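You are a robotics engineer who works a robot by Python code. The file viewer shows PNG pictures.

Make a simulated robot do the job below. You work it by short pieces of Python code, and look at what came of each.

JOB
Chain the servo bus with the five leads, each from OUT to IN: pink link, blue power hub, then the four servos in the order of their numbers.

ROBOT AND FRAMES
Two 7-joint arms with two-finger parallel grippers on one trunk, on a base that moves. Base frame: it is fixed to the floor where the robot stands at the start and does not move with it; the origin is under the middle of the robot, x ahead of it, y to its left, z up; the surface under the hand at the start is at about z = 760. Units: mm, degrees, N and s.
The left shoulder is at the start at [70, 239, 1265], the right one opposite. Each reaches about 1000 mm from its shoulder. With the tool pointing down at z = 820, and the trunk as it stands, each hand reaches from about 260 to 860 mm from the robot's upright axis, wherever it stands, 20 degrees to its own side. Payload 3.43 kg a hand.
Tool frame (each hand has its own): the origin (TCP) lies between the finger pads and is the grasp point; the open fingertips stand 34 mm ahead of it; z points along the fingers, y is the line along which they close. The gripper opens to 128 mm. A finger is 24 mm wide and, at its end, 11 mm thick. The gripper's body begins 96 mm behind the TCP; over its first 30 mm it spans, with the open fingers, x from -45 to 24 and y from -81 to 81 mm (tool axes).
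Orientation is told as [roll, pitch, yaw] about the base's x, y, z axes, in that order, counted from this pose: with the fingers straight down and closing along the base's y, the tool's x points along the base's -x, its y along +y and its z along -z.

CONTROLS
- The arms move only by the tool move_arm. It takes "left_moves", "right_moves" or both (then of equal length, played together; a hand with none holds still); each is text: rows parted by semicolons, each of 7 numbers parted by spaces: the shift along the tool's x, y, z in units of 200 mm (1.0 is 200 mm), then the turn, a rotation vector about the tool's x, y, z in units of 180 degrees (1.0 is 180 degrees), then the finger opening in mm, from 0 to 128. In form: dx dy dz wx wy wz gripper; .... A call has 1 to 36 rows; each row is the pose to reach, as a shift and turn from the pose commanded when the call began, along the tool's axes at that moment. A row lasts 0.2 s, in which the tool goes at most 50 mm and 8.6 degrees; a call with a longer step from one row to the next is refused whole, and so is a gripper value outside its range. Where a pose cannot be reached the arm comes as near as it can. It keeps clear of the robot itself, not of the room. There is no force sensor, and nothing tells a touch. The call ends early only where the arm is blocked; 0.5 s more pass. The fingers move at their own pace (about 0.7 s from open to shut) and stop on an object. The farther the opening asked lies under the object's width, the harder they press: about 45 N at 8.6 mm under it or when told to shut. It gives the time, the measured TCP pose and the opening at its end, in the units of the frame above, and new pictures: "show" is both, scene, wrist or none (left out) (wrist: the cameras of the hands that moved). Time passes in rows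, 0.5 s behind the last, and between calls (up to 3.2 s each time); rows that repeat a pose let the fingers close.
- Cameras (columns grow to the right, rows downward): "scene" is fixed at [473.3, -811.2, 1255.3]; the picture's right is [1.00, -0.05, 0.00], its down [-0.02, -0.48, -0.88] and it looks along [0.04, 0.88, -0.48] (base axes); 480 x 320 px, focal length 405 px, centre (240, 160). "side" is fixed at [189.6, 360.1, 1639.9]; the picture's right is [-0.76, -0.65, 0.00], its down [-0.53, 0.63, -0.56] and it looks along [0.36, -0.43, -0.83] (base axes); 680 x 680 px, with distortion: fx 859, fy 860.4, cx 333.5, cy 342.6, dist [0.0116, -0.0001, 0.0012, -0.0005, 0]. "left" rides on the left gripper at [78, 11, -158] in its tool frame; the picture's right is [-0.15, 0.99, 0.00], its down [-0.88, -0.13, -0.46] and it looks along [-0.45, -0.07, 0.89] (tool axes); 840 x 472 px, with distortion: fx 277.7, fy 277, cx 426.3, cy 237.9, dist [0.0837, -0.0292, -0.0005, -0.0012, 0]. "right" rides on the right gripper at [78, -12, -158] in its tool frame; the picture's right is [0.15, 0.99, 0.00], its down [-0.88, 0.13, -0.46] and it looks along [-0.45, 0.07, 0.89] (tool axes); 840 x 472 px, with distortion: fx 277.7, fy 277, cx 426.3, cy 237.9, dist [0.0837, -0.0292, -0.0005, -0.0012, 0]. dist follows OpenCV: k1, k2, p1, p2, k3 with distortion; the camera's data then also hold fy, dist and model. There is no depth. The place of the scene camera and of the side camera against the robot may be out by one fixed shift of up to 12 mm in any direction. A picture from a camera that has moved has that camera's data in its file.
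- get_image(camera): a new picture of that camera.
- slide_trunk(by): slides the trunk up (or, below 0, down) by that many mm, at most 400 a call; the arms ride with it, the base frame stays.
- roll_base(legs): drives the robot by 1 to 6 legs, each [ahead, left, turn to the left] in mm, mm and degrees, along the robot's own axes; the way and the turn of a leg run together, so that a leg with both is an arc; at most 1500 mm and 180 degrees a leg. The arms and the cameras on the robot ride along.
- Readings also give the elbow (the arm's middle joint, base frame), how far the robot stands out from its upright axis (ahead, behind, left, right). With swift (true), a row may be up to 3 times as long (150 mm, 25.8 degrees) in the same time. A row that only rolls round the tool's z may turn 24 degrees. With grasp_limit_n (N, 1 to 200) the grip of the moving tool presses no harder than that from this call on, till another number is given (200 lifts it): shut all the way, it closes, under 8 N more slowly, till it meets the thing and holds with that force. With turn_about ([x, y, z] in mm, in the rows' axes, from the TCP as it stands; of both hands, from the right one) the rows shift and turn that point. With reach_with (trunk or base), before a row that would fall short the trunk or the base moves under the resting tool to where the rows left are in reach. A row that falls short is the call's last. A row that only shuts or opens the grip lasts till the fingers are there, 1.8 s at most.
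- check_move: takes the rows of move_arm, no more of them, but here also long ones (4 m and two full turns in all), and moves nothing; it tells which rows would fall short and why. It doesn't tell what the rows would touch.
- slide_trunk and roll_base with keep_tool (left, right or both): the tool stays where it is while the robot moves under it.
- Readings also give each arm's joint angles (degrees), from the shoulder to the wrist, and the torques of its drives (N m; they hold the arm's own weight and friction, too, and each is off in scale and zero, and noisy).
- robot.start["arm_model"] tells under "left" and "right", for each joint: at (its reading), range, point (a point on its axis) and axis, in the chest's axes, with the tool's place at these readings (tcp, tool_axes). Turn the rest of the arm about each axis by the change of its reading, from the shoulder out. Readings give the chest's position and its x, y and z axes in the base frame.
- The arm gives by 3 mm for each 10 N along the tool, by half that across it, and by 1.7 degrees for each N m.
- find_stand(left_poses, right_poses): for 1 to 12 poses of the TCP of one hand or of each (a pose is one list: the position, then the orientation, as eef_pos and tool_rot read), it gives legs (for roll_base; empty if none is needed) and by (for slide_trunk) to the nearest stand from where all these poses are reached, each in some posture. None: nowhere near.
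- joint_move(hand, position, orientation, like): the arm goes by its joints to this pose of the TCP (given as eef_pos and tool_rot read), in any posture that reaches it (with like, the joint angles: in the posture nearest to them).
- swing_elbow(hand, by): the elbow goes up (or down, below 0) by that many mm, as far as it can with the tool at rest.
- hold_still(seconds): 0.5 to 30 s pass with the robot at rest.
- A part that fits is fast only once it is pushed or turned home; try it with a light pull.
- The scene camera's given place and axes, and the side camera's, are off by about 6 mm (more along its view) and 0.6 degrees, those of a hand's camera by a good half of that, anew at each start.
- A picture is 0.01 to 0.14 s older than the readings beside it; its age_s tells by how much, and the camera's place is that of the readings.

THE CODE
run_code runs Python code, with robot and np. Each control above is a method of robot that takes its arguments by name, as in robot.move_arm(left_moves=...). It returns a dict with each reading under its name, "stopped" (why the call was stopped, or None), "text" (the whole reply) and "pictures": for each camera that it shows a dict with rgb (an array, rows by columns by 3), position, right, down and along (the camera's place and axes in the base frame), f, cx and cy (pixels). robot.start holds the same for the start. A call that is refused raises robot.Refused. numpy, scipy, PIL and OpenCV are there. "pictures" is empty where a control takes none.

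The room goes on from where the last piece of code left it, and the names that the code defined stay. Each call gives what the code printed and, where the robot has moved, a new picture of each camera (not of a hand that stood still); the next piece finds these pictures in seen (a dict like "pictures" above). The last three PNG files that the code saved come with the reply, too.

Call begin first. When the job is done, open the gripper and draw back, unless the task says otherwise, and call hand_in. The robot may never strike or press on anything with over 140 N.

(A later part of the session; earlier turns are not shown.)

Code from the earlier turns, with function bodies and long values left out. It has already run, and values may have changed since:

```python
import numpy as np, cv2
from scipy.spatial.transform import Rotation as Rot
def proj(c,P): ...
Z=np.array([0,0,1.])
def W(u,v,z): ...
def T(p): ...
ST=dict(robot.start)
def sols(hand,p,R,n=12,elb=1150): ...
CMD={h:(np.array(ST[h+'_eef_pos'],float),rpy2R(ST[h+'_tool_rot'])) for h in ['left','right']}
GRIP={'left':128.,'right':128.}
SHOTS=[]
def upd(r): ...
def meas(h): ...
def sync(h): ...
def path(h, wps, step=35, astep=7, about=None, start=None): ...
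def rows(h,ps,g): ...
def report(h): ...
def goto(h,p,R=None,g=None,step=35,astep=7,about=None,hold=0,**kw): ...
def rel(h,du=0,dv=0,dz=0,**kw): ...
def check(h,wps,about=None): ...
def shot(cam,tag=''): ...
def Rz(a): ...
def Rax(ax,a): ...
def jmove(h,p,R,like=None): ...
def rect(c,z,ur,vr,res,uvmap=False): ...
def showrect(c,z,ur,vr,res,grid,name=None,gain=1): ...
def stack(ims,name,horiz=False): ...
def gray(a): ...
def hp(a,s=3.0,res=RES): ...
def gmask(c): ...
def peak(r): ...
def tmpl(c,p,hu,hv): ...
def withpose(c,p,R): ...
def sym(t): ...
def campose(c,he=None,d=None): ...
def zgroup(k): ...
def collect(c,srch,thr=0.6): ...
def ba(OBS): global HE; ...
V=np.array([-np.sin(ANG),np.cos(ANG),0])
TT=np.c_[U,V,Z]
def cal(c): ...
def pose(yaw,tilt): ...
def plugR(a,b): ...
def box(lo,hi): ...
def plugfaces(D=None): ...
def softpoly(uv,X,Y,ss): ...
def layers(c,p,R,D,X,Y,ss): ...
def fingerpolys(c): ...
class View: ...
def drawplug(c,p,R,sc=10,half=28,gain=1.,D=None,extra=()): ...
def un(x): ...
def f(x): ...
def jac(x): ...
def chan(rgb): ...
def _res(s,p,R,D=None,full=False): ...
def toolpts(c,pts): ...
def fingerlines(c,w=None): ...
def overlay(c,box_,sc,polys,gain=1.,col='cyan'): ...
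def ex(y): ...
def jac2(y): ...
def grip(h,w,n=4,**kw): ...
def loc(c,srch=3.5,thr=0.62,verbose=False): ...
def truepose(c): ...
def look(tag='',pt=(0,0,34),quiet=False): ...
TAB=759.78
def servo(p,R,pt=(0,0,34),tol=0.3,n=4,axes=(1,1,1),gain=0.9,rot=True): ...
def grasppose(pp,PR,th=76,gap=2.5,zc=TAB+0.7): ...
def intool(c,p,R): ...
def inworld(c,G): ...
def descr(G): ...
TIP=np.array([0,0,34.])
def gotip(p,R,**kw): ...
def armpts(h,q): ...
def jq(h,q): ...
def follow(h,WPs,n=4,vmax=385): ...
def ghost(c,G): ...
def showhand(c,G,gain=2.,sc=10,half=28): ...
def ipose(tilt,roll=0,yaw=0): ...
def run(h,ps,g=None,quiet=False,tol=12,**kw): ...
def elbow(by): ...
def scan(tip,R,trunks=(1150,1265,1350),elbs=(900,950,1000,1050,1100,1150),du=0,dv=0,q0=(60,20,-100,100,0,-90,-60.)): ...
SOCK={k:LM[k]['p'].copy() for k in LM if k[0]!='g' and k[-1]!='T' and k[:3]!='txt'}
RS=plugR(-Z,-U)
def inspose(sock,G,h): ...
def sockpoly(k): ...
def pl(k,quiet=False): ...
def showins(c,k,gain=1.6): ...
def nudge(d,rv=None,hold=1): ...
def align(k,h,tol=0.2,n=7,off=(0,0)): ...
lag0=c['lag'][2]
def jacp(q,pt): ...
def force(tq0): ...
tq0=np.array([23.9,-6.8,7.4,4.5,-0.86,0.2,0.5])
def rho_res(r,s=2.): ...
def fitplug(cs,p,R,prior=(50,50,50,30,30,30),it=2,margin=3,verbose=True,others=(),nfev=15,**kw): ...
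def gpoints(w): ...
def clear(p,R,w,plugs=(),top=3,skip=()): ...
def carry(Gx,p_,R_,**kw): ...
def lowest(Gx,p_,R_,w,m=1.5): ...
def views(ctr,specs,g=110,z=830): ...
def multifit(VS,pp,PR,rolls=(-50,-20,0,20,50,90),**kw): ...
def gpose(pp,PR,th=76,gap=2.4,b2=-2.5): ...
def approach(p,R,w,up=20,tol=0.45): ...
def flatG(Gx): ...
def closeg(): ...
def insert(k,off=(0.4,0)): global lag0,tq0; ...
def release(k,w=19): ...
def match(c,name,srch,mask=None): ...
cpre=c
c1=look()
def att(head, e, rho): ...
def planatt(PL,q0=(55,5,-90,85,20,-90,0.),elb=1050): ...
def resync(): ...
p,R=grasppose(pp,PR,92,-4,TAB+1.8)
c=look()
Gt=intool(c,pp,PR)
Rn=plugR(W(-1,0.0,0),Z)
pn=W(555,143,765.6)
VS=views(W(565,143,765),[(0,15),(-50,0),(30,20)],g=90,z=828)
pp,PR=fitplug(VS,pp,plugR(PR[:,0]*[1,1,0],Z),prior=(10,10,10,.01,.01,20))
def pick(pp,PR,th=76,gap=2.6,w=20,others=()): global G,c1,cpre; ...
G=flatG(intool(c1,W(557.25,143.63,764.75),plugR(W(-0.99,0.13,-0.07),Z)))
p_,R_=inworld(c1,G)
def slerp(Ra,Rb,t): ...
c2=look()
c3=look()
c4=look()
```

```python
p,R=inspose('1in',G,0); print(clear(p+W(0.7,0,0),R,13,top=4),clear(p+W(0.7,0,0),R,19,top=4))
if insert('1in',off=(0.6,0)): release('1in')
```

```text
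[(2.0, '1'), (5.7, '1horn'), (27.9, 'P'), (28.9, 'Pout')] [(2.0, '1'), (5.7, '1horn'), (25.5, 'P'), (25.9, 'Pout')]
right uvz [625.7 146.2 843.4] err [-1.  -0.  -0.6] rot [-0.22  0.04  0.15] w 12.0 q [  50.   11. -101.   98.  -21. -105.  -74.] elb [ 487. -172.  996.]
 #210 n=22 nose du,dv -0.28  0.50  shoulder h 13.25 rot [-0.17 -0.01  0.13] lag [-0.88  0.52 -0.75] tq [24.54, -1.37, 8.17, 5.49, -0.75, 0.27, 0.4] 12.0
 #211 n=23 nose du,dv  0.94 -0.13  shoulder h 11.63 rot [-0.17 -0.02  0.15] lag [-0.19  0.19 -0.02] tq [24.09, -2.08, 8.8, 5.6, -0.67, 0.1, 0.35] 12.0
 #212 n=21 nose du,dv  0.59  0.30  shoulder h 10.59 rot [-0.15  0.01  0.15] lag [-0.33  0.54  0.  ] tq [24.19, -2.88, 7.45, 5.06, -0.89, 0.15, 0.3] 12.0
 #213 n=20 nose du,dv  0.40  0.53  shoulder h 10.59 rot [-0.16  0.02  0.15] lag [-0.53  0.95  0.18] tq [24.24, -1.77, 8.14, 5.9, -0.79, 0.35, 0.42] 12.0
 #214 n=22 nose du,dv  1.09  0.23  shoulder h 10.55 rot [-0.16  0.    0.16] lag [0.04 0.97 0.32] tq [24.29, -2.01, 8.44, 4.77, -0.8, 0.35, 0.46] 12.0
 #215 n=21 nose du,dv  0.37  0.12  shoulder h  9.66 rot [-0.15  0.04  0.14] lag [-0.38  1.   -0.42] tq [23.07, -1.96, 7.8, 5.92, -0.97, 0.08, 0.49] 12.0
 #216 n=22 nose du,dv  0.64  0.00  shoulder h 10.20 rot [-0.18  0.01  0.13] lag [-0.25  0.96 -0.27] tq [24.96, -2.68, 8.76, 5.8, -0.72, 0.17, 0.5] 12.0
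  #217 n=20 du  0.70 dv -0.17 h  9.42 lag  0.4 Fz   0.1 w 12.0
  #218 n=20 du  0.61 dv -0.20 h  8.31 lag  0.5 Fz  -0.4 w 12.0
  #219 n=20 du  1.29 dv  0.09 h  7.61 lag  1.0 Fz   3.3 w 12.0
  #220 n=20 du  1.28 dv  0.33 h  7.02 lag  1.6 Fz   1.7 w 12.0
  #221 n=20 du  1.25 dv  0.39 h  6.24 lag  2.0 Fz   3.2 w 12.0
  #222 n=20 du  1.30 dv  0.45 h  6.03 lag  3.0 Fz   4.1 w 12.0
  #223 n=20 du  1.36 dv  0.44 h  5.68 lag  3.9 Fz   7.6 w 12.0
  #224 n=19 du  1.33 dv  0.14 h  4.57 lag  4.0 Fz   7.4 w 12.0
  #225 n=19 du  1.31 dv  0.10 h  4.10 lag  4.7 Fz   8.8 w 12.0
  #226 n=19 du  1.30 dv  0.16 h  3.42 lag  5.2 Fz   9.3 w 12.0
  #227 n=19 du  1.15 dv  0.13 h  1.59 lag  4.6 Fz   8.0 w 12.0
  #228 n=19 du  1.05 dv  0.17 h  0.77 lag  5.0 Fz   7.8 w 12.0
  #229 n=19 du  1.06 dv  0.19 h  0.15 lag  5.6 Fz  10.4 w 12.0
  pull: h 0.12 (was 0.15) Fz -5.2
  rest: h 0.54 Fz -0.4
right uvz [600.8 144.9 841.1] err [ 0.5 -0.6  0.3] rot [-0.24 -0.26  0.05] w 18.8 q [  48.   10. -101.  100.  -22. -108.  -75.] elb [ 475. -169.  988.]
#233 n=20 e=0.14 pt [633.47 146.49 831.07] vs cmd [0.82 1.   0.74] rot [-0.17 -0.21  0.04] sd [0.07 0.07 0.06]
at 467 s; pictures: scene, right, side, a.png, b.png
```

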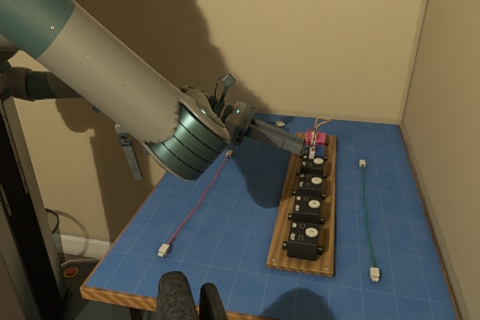

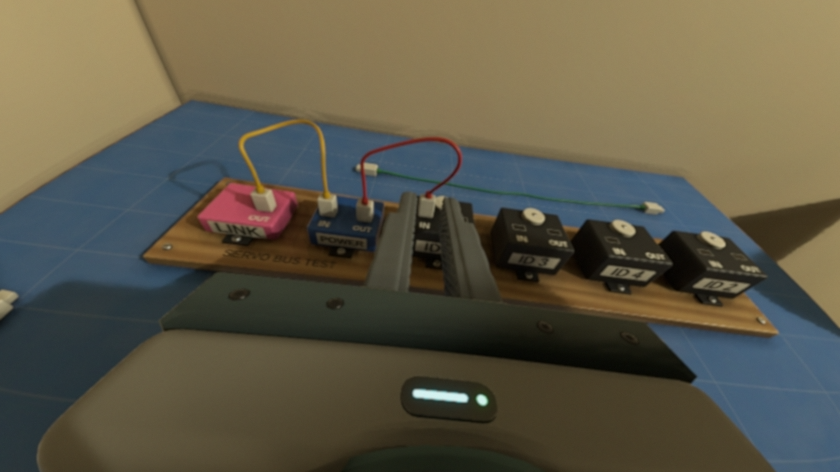

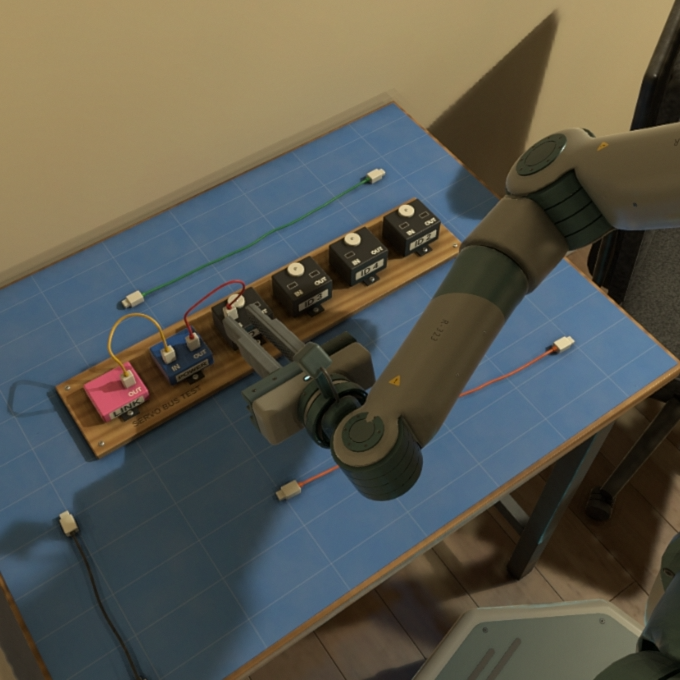

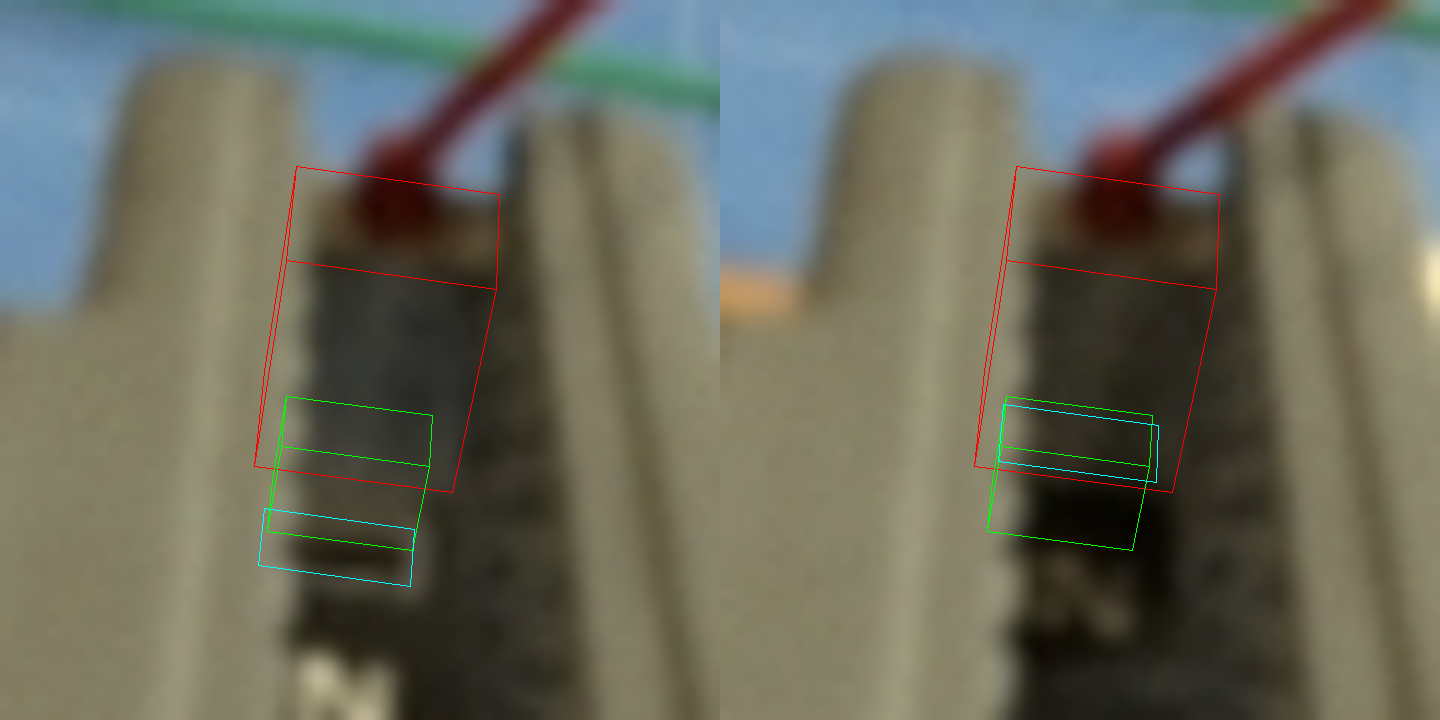

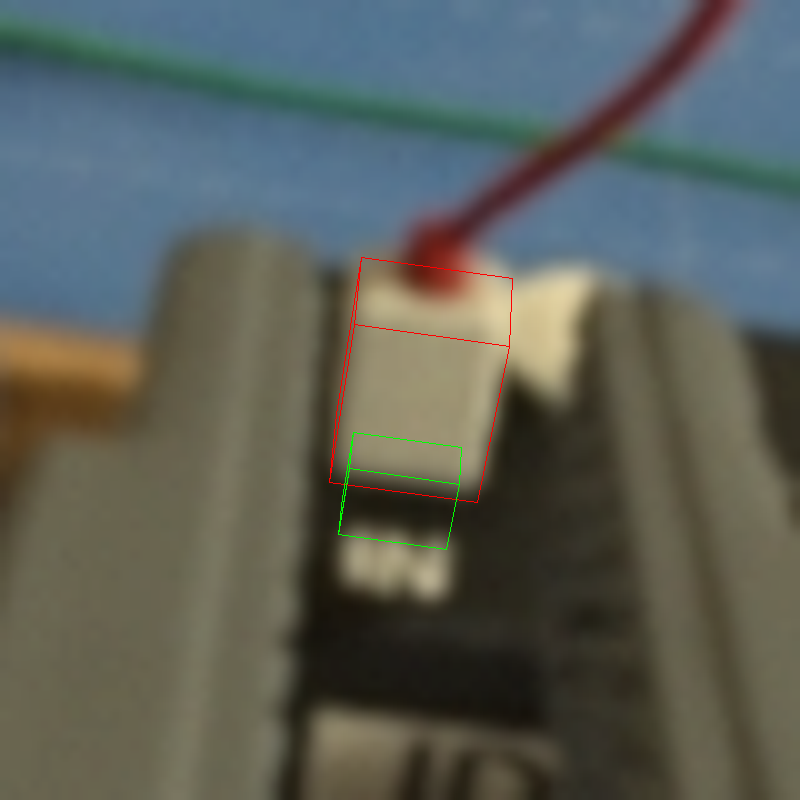

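```python
def presshome(k,c):
    prev=c['sh'][2]; Fs=[]
    for i in range(30):
        nudge((0,0,-1.2)); c=pl(k,quiet=True); F=force(tq0); ex_=c['lag'][2]-lag0; h=c['sh'][2]
        print('  #%d n=%d du %5.2f dv %5.2f h %5.2f lag %4.1f Fz %5.1f'%(c['id'],c['n'],*c['nose'][:2],h,ex_,F[2]),'w',ST['right_gripper_width'])
        if h>6.6 and ex_>3.2: print('NOT ENTERING'); return c,False
        if (F[2]>15 and ex_>5.3 and prev-h<0.15) or F[2]>24 or ex_>10: return c,h<0.9
        prev=h
    return c,False
def pulltest(k,c):
    h0=c['sh'][2]
    nudge((0,0,c['lag'][2]-lag0)); c=pl(k,quiet=True)
    for i in range(4):
        nudge((0,0,1.0)); c=pl(k,quiet=True); F=force(tq0)[2]
        if F<-2: break
    print('  pull: h %.2f (was %.2f) Fz %.1f'%(c['sh'][2],h0,F)); ok=c['sh'][2]-h0<0.4
    nudge((0,0,-(c['lag'][2]-lag0)*-1-5.0)); c=pl(k,quiet=True); print('  press again: h %.2f Fz %.1f'%(c['sh'][2],force(tq0)[2]))
    nudge((0,0,c['lag'][2]-lag0-0.3)); c=pl(k,quiet=True); print('  rest: h %.2f Fz %.1f'%(c['sh'][2],force(tq0)[2]))
    return ok
k='1in'; resync()
p,R=inspose(k,G,0.9); p=p+W(0.6,0.1,0)
goto('right',p-R[:,2]*14,R,step=6,hold=1); c=servo(p-R[:,2]*14,R,tol=0.6,gain=0.7,n=3)
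goto('right',CMD['right'][0]+R[:,2]*14,step=4,hold=1); c=servo(p,R,tol=0.4,gain=0.6,n=4)
tq0=np.array(ST['right_joint torques']); closeg(); c=pl(k); lag0=c['lag'][2]
c,ok=presshome(k,c)
if ok: print(pulltest(k,c))
release(k)
```

```text
right uvz [612.9 146.8 834.6] err [-0.5  0.5 -0.6] rot [0.12 0.24 0.19] w 18.8 q [  48.   10. -101.   98.  -22. -106.  -74.] elb [ 476. -171.  987.]
  servo #235 n=19 err [ 0.43 -0.23 -0.13] rot [-0.12 -0.33 -0.01]
right uvz [626.  146.4 831.6] err [-0.7  0.1  0.7] rot [0.12 0.24 0.09] w 18.8 q [  49.   10. -101.   96.  -21. -104.  -73.] elb [ 481. -171.  992.]
  servo #236 n=20 err [ 0.65 -0.54  0.42] rot [-0.14 -0.39 -0.03]
  servo #237 n=16 err [0.54 0.76 0.37] rot [-0.01  0.13 -0.03]
  servo #238 n=19 err [ 0.09 -0.83  0.39] rot [ 0.25  0.22 -0.05]
  servo #239 n=19 err [ 0.1  -0.13  0.29] rot [ 0.23  0.2  -0.06]
right uvz [625.5 145.1 830.4] err [-1.9 -0.9 -0.9] rot [-0.25  0.03  0.01] w 11.7 q [  49.   10. -101.   96.  -21. -104.  -73.] elb [ 484. -169.  992.]
 #240 n=19 nose du,dv  0.40 -0.25  shoulder h  0.80 rot [-0.33 -0.22  0.05] lag [-1.09  0.09 -0.8 ] tq [23.26, -2.3, 7.9, 5.86, -0.84, 0.34, 0.36] 11.7
  #241 n=19 du  0.42 dv -0.24 h  0.80 lag  1.2 Fz   1.2 w 11.4
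  #242 n=19 du  0.44 dv -0.22 h  0.76 lag  2.4 Fz   4.4 w 11.4
  #243 n=19 du  0.47 dv -0.20 h  0.75 lag  3.6 Fz   7.4 w 11.4
  #244 n=19 du  0.48 dv -0.18 h  0.43 lag  4.4 Fz  10.9 w 11.4
  #245 n=17 du  0.46 dv -0.14 h  0.37 lag  5.6 Fz  10.3 w 11.4
  #246 n=17 du  0.52 dv -0.10 h  0.29 lag  6.7 Fz  13.3 w 11.4
  #247 n=16 du  0.54 dv -0.03 h  0.15 lag  7.8 Fz  17.1 w 11.4
  pull: h 0.40 (was 0.15) Fz -2.7
  press again: h 0.44 Fz 6.4
  rest: h 0.45 Fz -0.3
True
right uvz [599.8 145.6 841.8] err [-0.9 -0.4  0.7] rot [-0.13  0.03  0.19] w 18.7 q [  48.   10. -102.  100.  -23. -108.  -75.] elb [ 479. -167.  986.]
#252 n=19 e=0.14 pt [632.95 145.07 830.8 ] vs cmd [-0.19 -0.93 -0.06] rot [-0.07  0.01  0.14] sd [0.07 0.07 0.06]
at 482 s; pictures: scene, side, b.png
```

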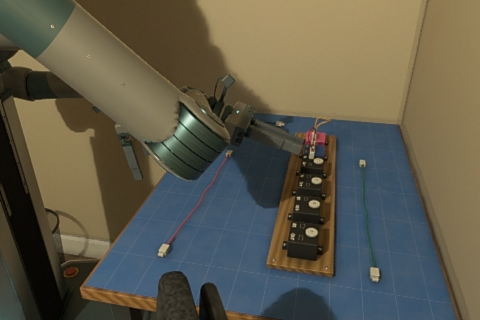

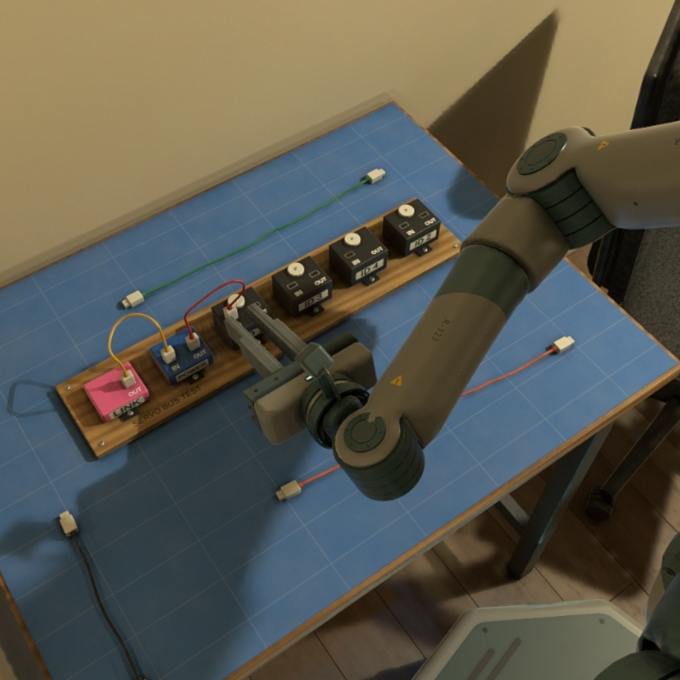

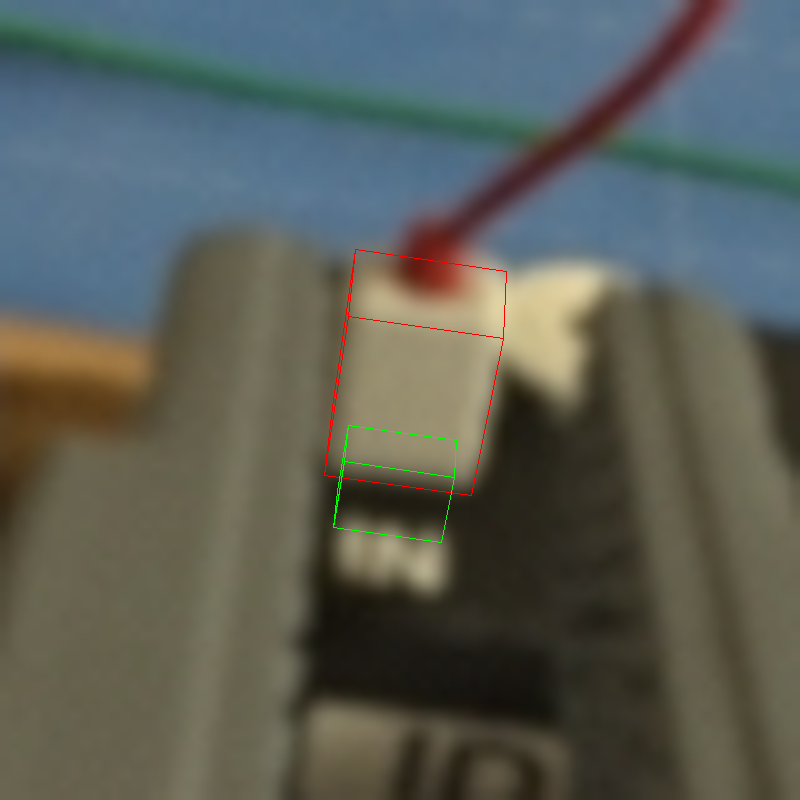

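```python
def insert(k,off=(0.7,0)):
    global tq0,lag0
    carry(G,W(*SOCK[k])+W(off[0],off[1],14),RS,step=6,astep=3,hold=1)
    c=align(k,10.3,off=off,tol=0.25); i0=showins(c,k); i0.save('a.png')
    tq0=np.array(ST['right_joint torques']); lag0=c['lag'][2]
    for i in range(2):
        if c['sh'][2]>8.8:
            lat=(np.array(off)-c['nose'][:2])*0.5; nudge((lat[0],lat[1],-1.1)); c=pl(k,quiet=True)
    c,ok=presshome(k,c)
    stack([i0,showins(c,k)],'a.png',True)
    if not ok:
        nudge((0,0,max(0,c['lag'][2]-lag0-1))); print('NOT SEATED'); return False
    return pulltest(k,c)
gotip(W(590,140,880),pose(0,60),step=15,astep=4)
elbow(100)
gotip(W(620,100,930),pose(-30,20),g=70,step=20,astep=5)
gotip(W(720,130,920),pose(-90,-5),step=20,astep=5)
r=upd(robot.slide_trunk(by=-100,keep_tool='right')); sync('left'); resync(); report('right')
gotip(W(775,185,870),pose(-90,-14),step=15,astep=4,hold=1)
c=look(); showrect(c,765,(740,830),(150,260),0.15,10,'a.png',1.2)
```

```text
right uvz [560.9 139.  896.6] err [ 0.3 -1.  -0.4] rot [ 0.    0.2  -0.09] w 18.7 q [  44.   11.  -87.  115.  -16. -115.  -89.] elb [ 463. -180.  970.]
chest axes: [[1.0, -0.0028, -0.0015], [0.0028, 1.0, -0.0004], [0.0015, 0.0004, 1.0]]
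right uvz [561.1 139.3 896.7] err [ 0.6 -0.7 -0.3] rot [ 0.05 -0.    0.  ] w 18.7 q [  44.   11.  -88.  115.  -16. -115.  -89.] elb [ 463. -180.  970.]
STOPPED None chest axes: [[1.0, -0.0028, -0.0013], [0.0028, 1.0, -0.0007], [0.0013, 0.0007, 1.0]]
right uvz [582.2 124.5 928.3] err [-27.7  18.6 -33.6] rot [ -5.38 -20.38  15.44] w 70.1 q [  22.   -8.  -43.  114.  -32. -115. -126.] elb [316. -83. 893.]
Traceback (most recent call last):
  File "code72", line 17, in <module>
    gotip(W(620,100,930),pose(-30,20),g=70,step=20,astep=5)
    ~~~~~^^^^^^^^^^^^^^^^^^^^^^^^^^^^^^^^^^^^^^^^^^^^^^^^^^
  File "code23", line 3, in gotip
    def gotip(p,R,**kw): return goto('right',np.array(p)-R@TIP,R,about=TIP,**kw)
                                ~~~~^^^^^^^^^^^^^^^^^^^^^^^^^^^^^^^^^^^^^^^^^^^^
  File "code37", line 12, in run
    print('STOPPED',r['stopped'],last); report(h); sync(h); raise RuntimeError('stopped')
                                                            ^^^^^^^^^^^^^^^^^^^^^^^^^^^^^
RuntimeError: stopped
at 486 s; pictures: scene, right, side
```

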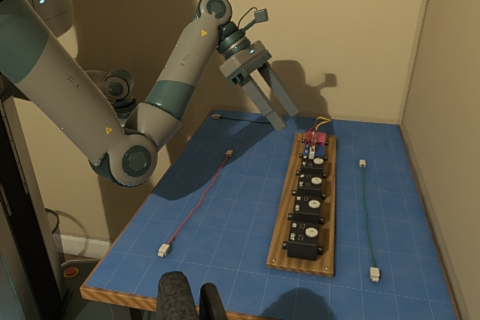

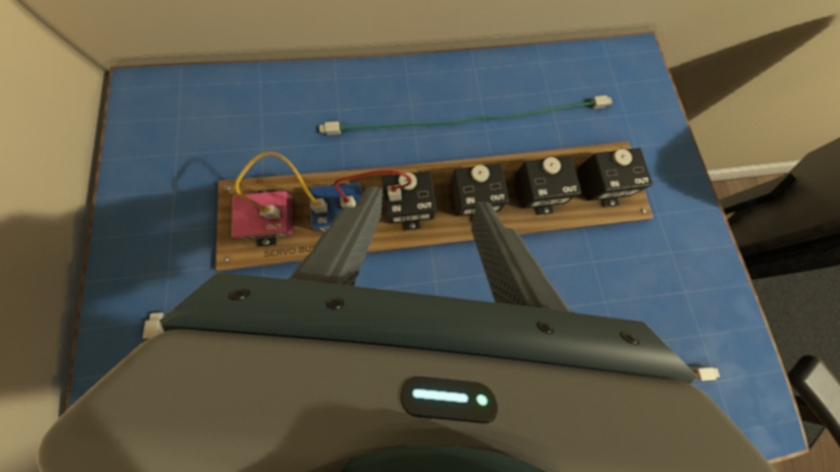

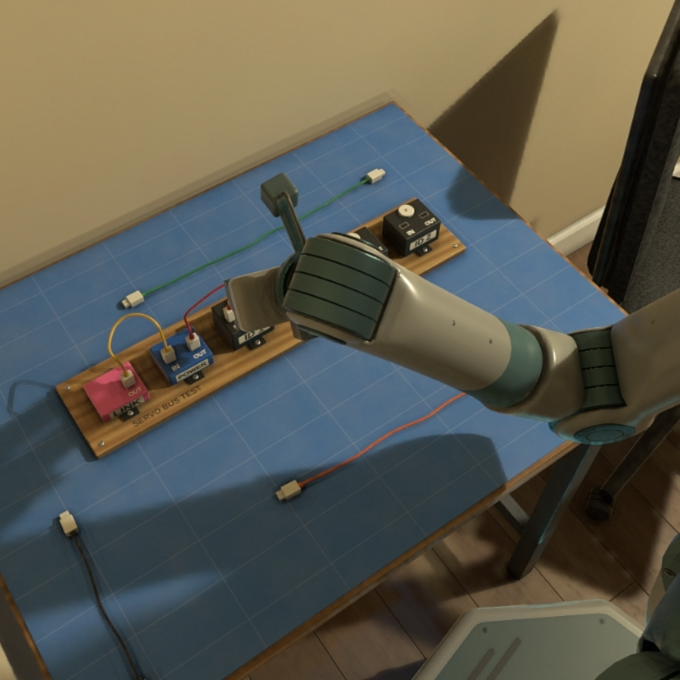

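```python
gotip(W(625,125,910),pose(20,58),step=12,astep=3)
elbow(150)
if ST['right_elbow'][2]<1130: elbow(float(1160-ST['right_elbow'][2]))
resync()
```

```text
right uvz [599.1 116.5 928.9] err [1.2 1.3 0.9] rot [-0.08  0.08 -0.27] w 70.1 q [  18.   11.  -48.  125.  -19.  -86. -138.] elb [ 324. -226.  878.]
chest axes: [[1.0, -0.0028, -0.0018], [0.0028, 1.0, -0.0001], [0.0018, 0.0, 1.0]]
right uvz [599.4 116.1 928.5] err [1.5 1.  0.5] rot [-0.12 -0.15 -0.34] w 70.1 q [ 52.  25. -88. 125.  -5. -96. -96.] elb [ 506. -274. 1030.]
chest axes: [[1.0, -0.0028, -0.0018], [0.0028, 1.0, -0.0003], [0.0018, 0.0003, 1.0]]
right uvz [599.4 116.5 928.6] err [1.5 1.3 0.6] rot [-0.07 -0.13 -0.26] w 70.1 q [  75.   21. -115.  125.    6.  -95.  -68.] elb [ 573. -227. 1158.]
at 492 s; pictures: scene, right, side
```

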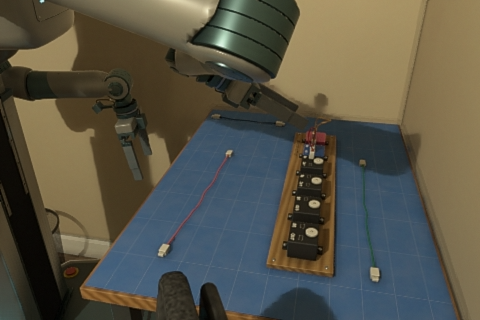

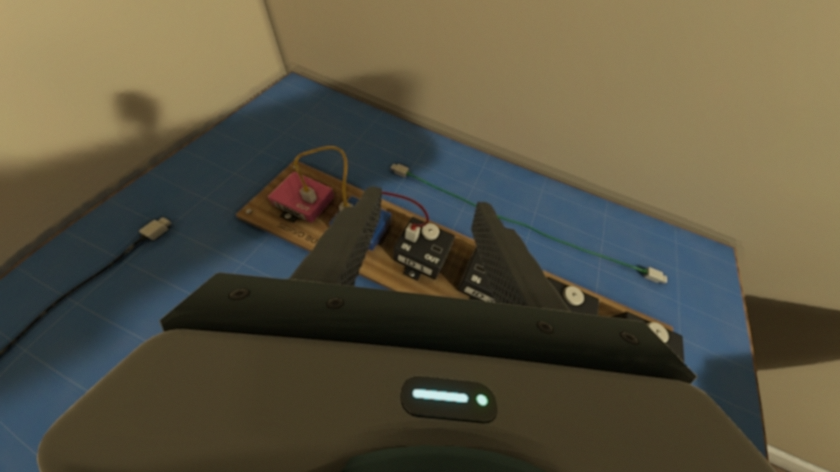

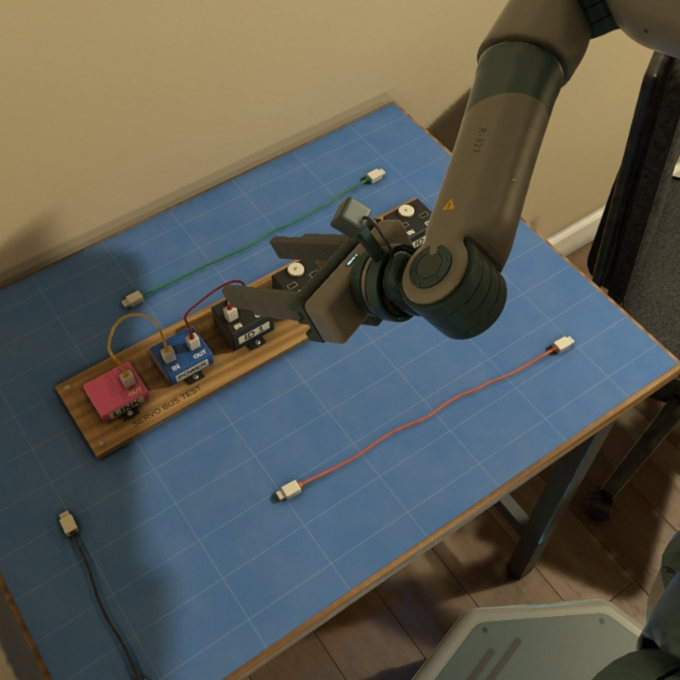

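```python
r=robot.check_move(right_moves=rows('right',path('right',[(W(640,100,930)-pose(-10,25)@TIP,pose(-10,25))],20,5,TIP),70)); print(r)
r=robot.check_move(right_moves=rows('right',path('right',[(W(1040,400,930)-pose(-10,25)@TIP,pose(-10,25))],100,15,TIP),70)); print(r)
```

```text
{'stopped': None, 'text': 'every row is in reach', 'every row is in reach': '', 'pictures': {}}
{'stopped': None, 'text': 'right hand would fall short: row 4, 5, 6 (row 4: the arm is stretched; short by 14.0 mm and 1.0 degrees; no clear posture reaches the last pose from here; it does with the base 450.0 mm ahead and 0.0 to the left; with reach_with the robot looks for a place from which the rows are in reach)', 'right hand would fall short': 'row 4, 5, 6 (row 4: the arm is stretched; short by 14.0 mm and 1.0 degrees; no clear posture reaches the last pose from here; it does with the base 450.0 mm ahead and 0.0 to the left; with reach_with the robot looks for a place from which the rows are in reach)', 'pictures': {}}
at 492 s; pictures: scene, side
```

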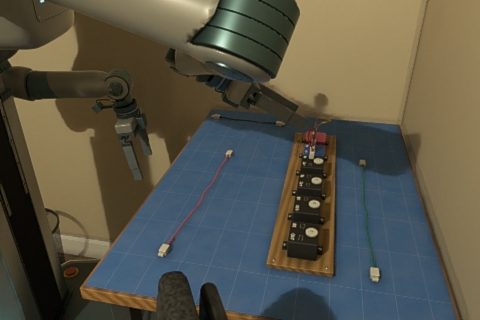

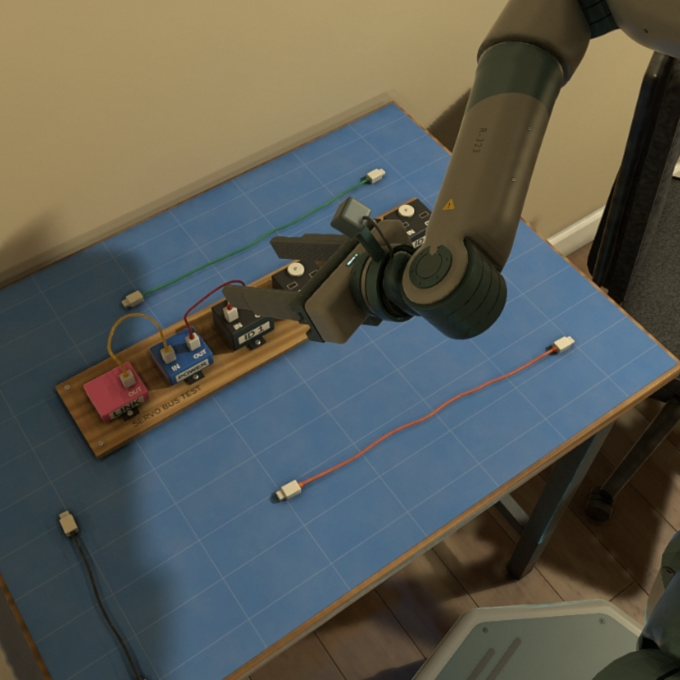

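```python
_run=run
def run(h,ps,g=None,quiet=False,tol=12,**kw):
    far=np.linalg.norm(ps[-1][0]-CMD[h][0])>15 or np.degrees(Rot.from_matrix(ps[-1][1]@CMD[h][1].T).magnitude())>5
    if far:
        sub=ps if len(ps)<=36 else [ps[i] for i in np.linspace(0,len(ps)-1,36).astype(int)]
        t=robot.check_move(**{h+'_moves':rows(h,sub,GRIP[h])})['text']
        if 'every row is in reach' not in t: print(t); raise RuntimeError('would fall short; nothing moved')
    return _run(h,ps,g,quiet,tol,**kw)
gotip(W(640,100,930),pose(-10,25),step=20,astep=5)
gotip(W(720,130,920),pose(-90,-5),step=20,astep=5)
r=upd(robot.slide_trunk(by=-100,keep_tool='right')); sync('left'); resync(); report('right')
gotip(W(775,185,870),pose(-90,-14),step=15,astep=4,hold=1)
c=look(); showrect(c,765,(740,830),(150,260),0.15,10,'a.png',1.2)
```

```text
right uvz [624.8 100.6 961.2] err [-1.  -1.9  0.4] rot [ 0.12  0.18 -0.04] w 70.1 q [  78.   20.  -90.  110.   55. -100.  -67.] elb [ 579. -215. 1186.]
right uvz [720.5 125.3 953.2] err [ 0.5 -1.7 -0.7] rot [0.1  0.3  0.14] w 70.1 q [ 70.  16. -67.  76.  69. -96. -21.] elb [ 570. -194. 1142.]
right uvz [720.4 125.5 953.5] err [ 0.7 -0.5 -0.3] rot [-0.09 -0.11  0.02] w 70.1 q [  77.   16.  -64.   78.   74. -104.  -19.] elb [ 582. -190. 1094.]
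right uvz [774.3 177.9 903.3] err [-0.7  1.1  0.3] rot [-0.3  -0.19  0.17] w 70.1 q [ 74.  10. -63.  61.  71. -91. -31.] elb [ 573. -148. 1074.]
#255 n=18 e=0.13 pt [774.43 186.15 869.34] vs cmd [-0.57  1.15 -0.66] rot [-0.29 -0.15  0.14] sd [0.09 0.1  0.11]
at 502 s; pictures: scene, right, left, side, a.png
```

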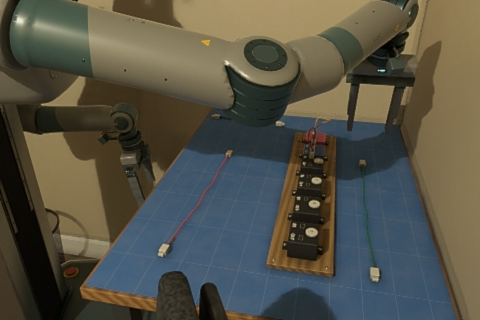

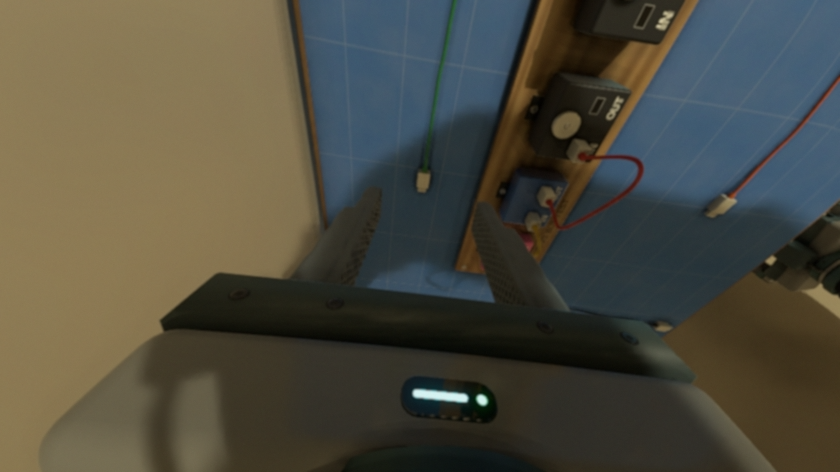

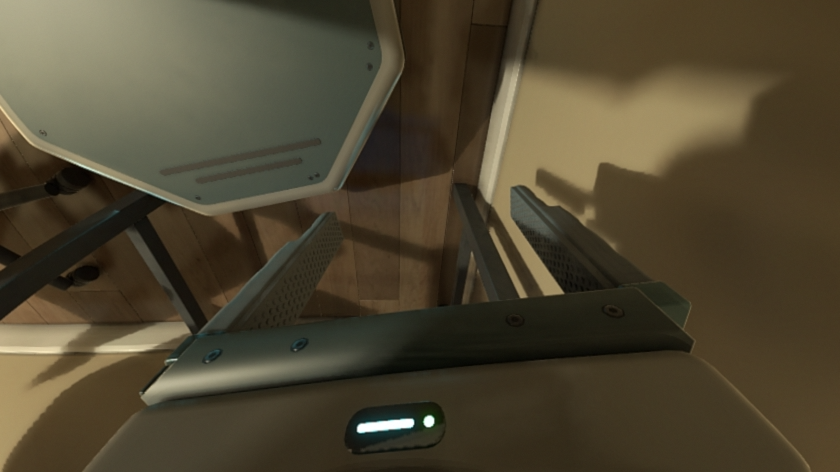

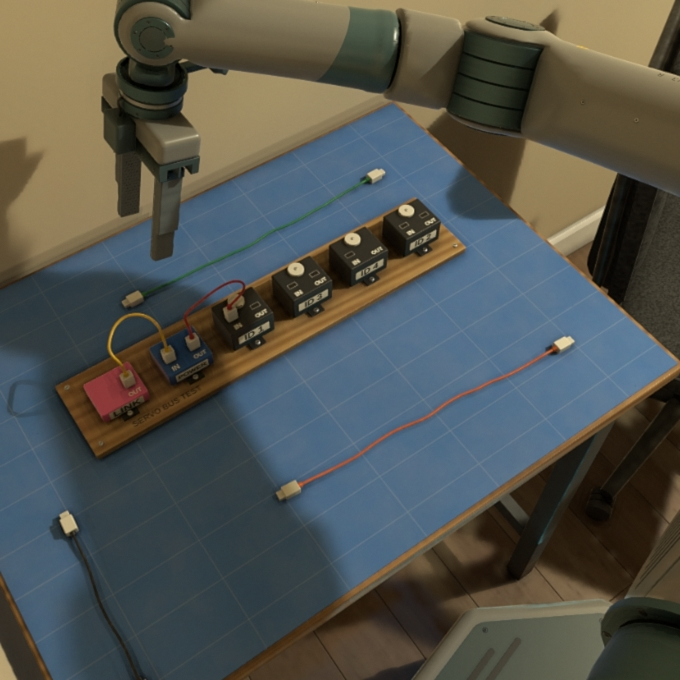

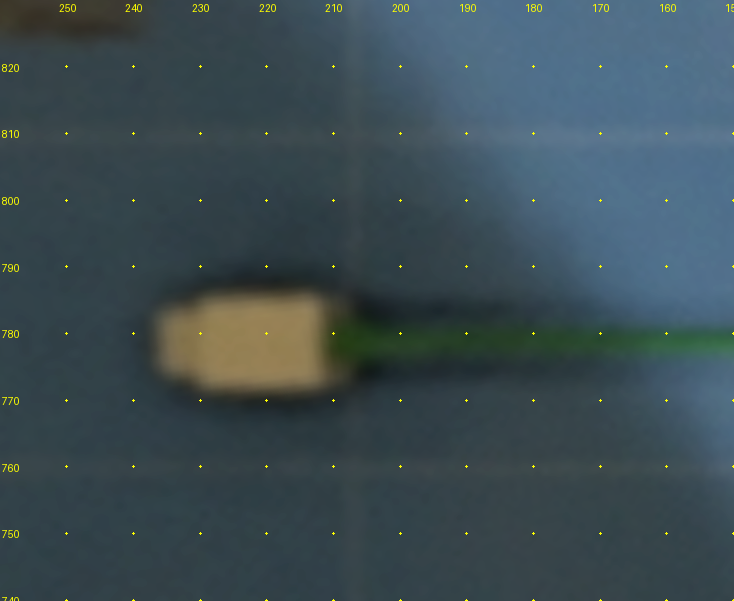

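```python
cA=c
pp,PR=fitplug([c,cal(SHOTS[4]),cal(SHOTS[3]),cal(SHOTS[5]),cal(SHOTS[12])],W(778.6,228,764.7),plugR(V,Z),prior=(10,10,10,.01,.01,20))
# red arch by triangulation of three views
def mask_red(c):
    a=c['rgb'].astype(float); return (a[...,0]>1.6*a[...,1])&(a[...,0]>1.6*a[...,2])&(a[...,0]>50)
def carve(cs,masks,ur,vr,zr,st=2):
    g=np.stack(np.meshgrid(np.arange(*ur,st),np.arange(*vr,st),np.arange(*zr,st),indexing='ij'),-1).reshape(-1,3); P=g@TT.T; ok=np.ones(len(g),bool)
    for c,m in zip(cs,masks):
        uv=np.round(proj(c,P)).astype(int); m=cv2.dilate(m.astype(np.uint8),np.ones((3,3),np.uint8))
        ins=(uv[:,0]>=0)&(uv[:,0]<m.shape[1])&(uv[:,1]>=0)&(uv[:,1]<m.shape[0]); hit=np.zeros(len(g),bool); hit[ins]=m[uv[ins,1],uv[ins,0]]>0; ok&=hit
    return g[ok]
cs3=[cA,cal(SHOTS[252])]
pts=carve(cs3,[mask_red(x) for x in cs3],(590,720),(100,215),(815,900))
for v in range(104,210,8):
    s_=pts[(pts[:,1]>=v)&(pts[:,1]<v+8)]
    if len(s_): print(v,s_.min(0),s_.max(0))
pick(pp,PR)
```

```text
plug [778.45 227.06 764.92] a [-0.  1.  0.] b [-0. -0.  1.] rms 1.79 sd [0.04 0.05 0.08 0.01 0.01 0.18]
128 [636 128 849] [682 134 877]
136 [628 136 833] [676 142 881]
144 [622 144 823] [662 150 881]
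152 [650 152 875] [654 158 879]
160 [650 160 871] [656 166 875]
168 [652 168 853] [684 174 873]
176 [652 176 853] [682 182 869]
184 [624 184 835] [674 190 865]
192 [626 192 815] [670 198 859]
200 [646 200 815] [664 202 853]
[(0.7, 'table'), (3.5, 'plug0'), (41.2, 'wallB'), (42.5, 'board')]
right uvz [778.2 200.1 816.6] err [-0.4  0.4  0.8] rot [-0.3  -0.2  -0.05] w 20.2 q [ 70.   6. -64.  52.  67. -83. -36.] elb [ 559. -114. 1037.]
  servo #256 n=11 err [-0.17 -0.58  0.25] rot [0.3  0.22 0.11]
  servo #257 n=7 err [-0.35  0.27 -2.59] rot [0.27 0.18 0.11]
  servo #258 n=7 err [-0.38 -0.07 -1.31] rot [0.27 0.21 0.13]
  servo #259 n=7 err [ 0.8  -0.38 -0.32] rot [0.32 0.19 0.08]
  servo #260 n=7 err [-0.3   0.15  0.09] rot [0.31 0.2  0.13]
in hand: pos [-14.33   0.33  36.01] th 76.31 a_y 0.13 b_y -0.20 C2(a,w,b) [-2.74 -0.32  1.41] C1 [-26.05  -0.29  -4.28]
right uvz [779.1 204.5 797.6] err [0.5 0.6 1.8] rot [-0.3 -0.  -0.1] w 11.9 q [ 68.   4. -64.  49.  66. -81. -37.] elb [ 555. -104. 1030.]
#261 n=7 e=0.37 pt [778.75 213.04 763.08] vs cmd [0.19 0.95 0.22] rot [-0.22 -0.03 -0.14] sd [0.07 0.06 0.14]
in hand: pos [-14.01   0.    35.74] th 76.22 a_y 0.00 b_y -0.00 C2(a,w,b) [-2.37  0.    1.21] C1 [-25.68   0.    -4.51]
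at 510 s; pictures: scene, right, side, a.png
```

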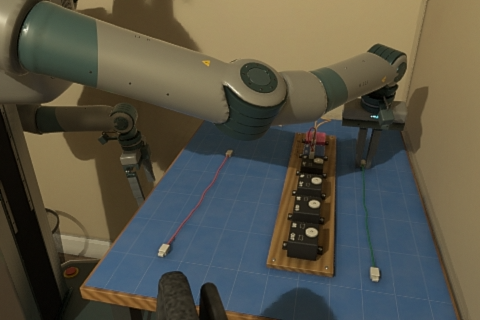

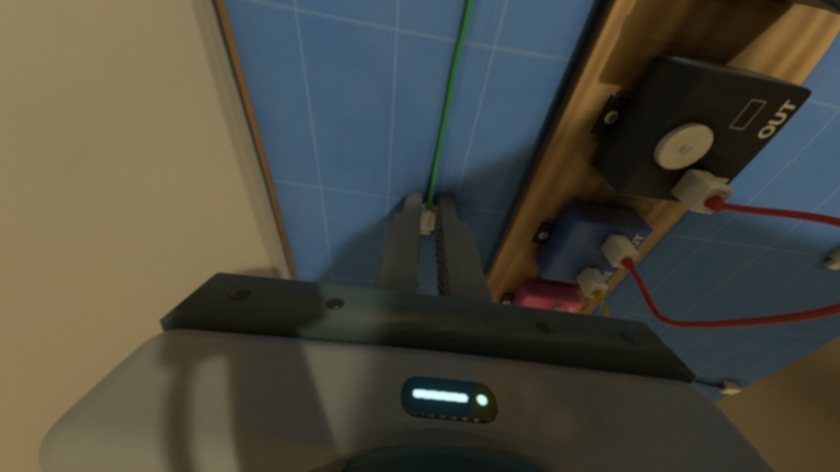

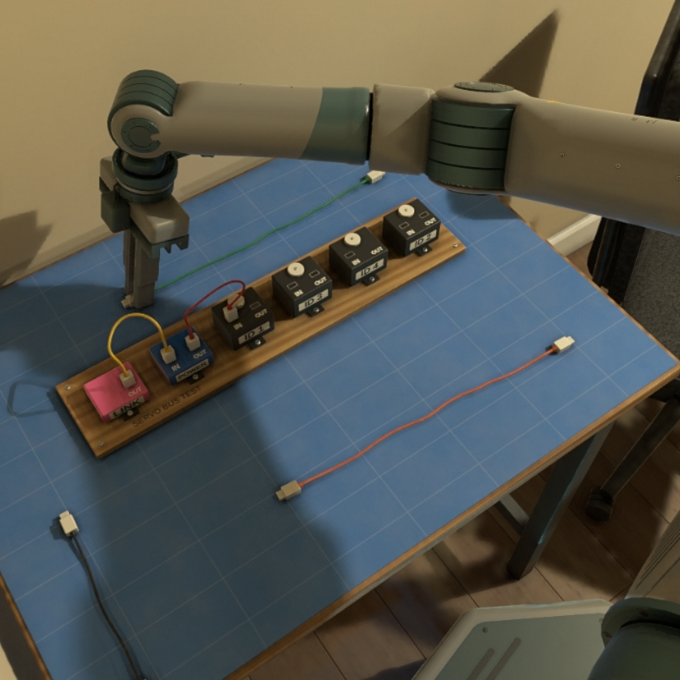

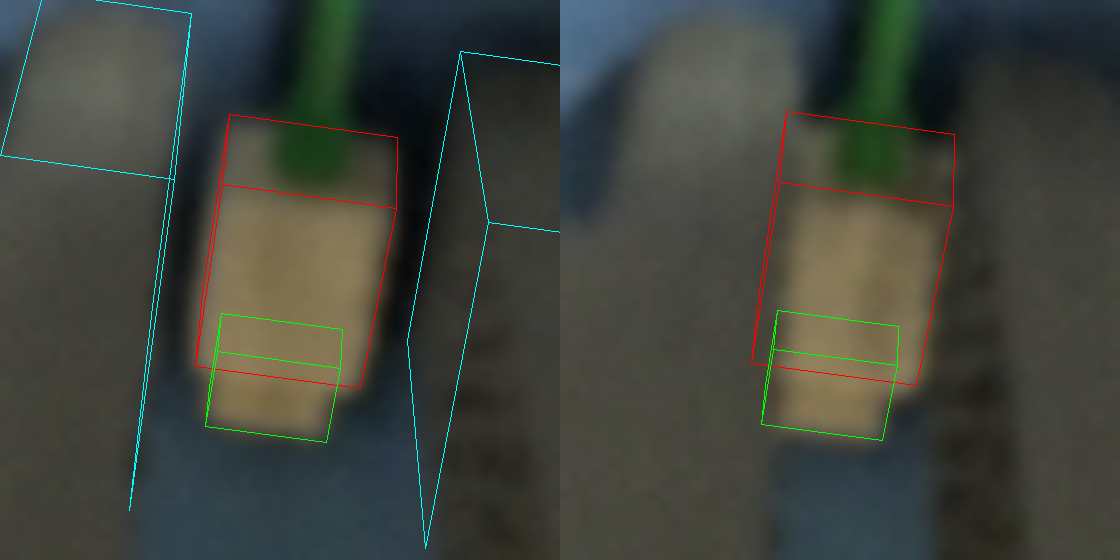

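```python
ARCH=[np.array([[656,146,825],[648,137,838],[640,130,852],[645,131,868],[653,142,879],[654,165,872],[656,185,855],[656,197,835],[656,199,812]],float)]
def dense(A): return np.vstack([np.linspace(a,b,8) for a,b in zip(A[:-1],A[1:])])
from scipy.spatial import cKDTree
def archclear(p,R,w):
    return round(float(cKDTree(T(gpoints(w)@R.T+p)).query(np.vstack([dense(a) for a in ARCH]))[0].min()),1)
def plan(WP,w=13,Gx=None):
    Gx=Gx or G; prev=CMD['right']
    for P,R_ in WP:
        R=R_@Gx[1].T; p=W(*P)-R@Gx[0]; ps=path('right',[(p,R)],15,6,Gx[0],start=prev); prev=(p,R)
        print(P,min(clear(a,b,w,top=1)[0] for a,b in ps),'arch',min(archclear(a,b,w) for a,b in ps))
def pR(yaw,tilt): return pose(yaw,tilt)@G[1]
p_,R_=inworld(c1,G)
WP=[((778,225,785),R_),((765,130,815),pR(-80,-5)),((725,80,855),pR(-45,15)),((690,75,850),pR(-10,45)),((660,85,832),RS),((657,114,821),RS)]
plan(WP)
for P,R_ in WP[:3]: carry(G,W(*P),R_,step=12,astep=4)
r=upd(robot.slide_trunk(by=130,keep_tool='right')); sync('left'); resync(); report('right')
print(ST['chest position'])
for P,R_ in WP[3:5]: carry(G,W(*P),R_,step=12,astep=4)
c=look(); showhand(c,G,1.6).save('a.png')
```

```text
(778, 225, 785) (10.4, 'table') arch 35.1
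(765, 130, 815) (24.9, 'table') arch 42.1
(725, 80, 855) (54.5, 'wallB') arch 76.0
(690, 75, 850) (39.8, '3horn') arch 35.6
(660, 85, 832) (24.9, '3horn') arch 23.9
(657, 114, 821) (8.2, '1in') arch 0.8
right uvz [777.  202.7 817.1] err [-1.  -0.2  0.7] rot [-0.08 -0.07  0.02] w 11.9 q [ 70.   5. -65.  51.  68. -83. -35.] elb [ 557. -115. 1039.]
right uvz [768.5 113.5 850.3] err [0.5 0.3 0.9] rot [0.1  0.02 0.01] w 11.9 q [ 72.  15. -67.  65.  69. -94. -40.] elb [ 573. -182. 1053.]
right uvz [728.5  77.  892.9] err [ 0.5 -0.  -0.2] rot [-0.21  0.07 -0.14] w 11.9 q [  79.   18.  -80.   83.   66. -103.  -58.] elb [ 586. -204. 1100.]
right uvz [728.2  77.4 891. ] err [ 0.4  0.  -0.7] rot [ 0.03 -0.01  0.06] w 11.9 q [ 70.  17. -86.  77.  59. -92. -59.] elb [ 569. -197. 1164.]
[38.0, 0.2, 1302.4]
right uvz [675.5  75.7 886.1] err [ 0.7 -2.   0.9] rot [ 0.23  0.06 -0.17] w 11.9 q [  72.   18. -107.  104.   27.  -95.  -60.] elb [ 568. -211. 1165.]
right uvz [629.   85.1 855.9] err [0.4 0.1 1.8] rot [ 0.34  0.21 -0.23] w 11.9 q [  64.   10. -126.  101.   -8. -111.  -50.] elb [ 535. -164. 1097.]
#263 n=13 e=0.07 pt [662.24  85.07 847.  ] vs cmd [0.59 0.07 0.98] rot [ 0.38  0.26 -0.18] sd [0.08 0.07 0.05]
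at 524 s; pictures: scene, right, left, side, a.png
```

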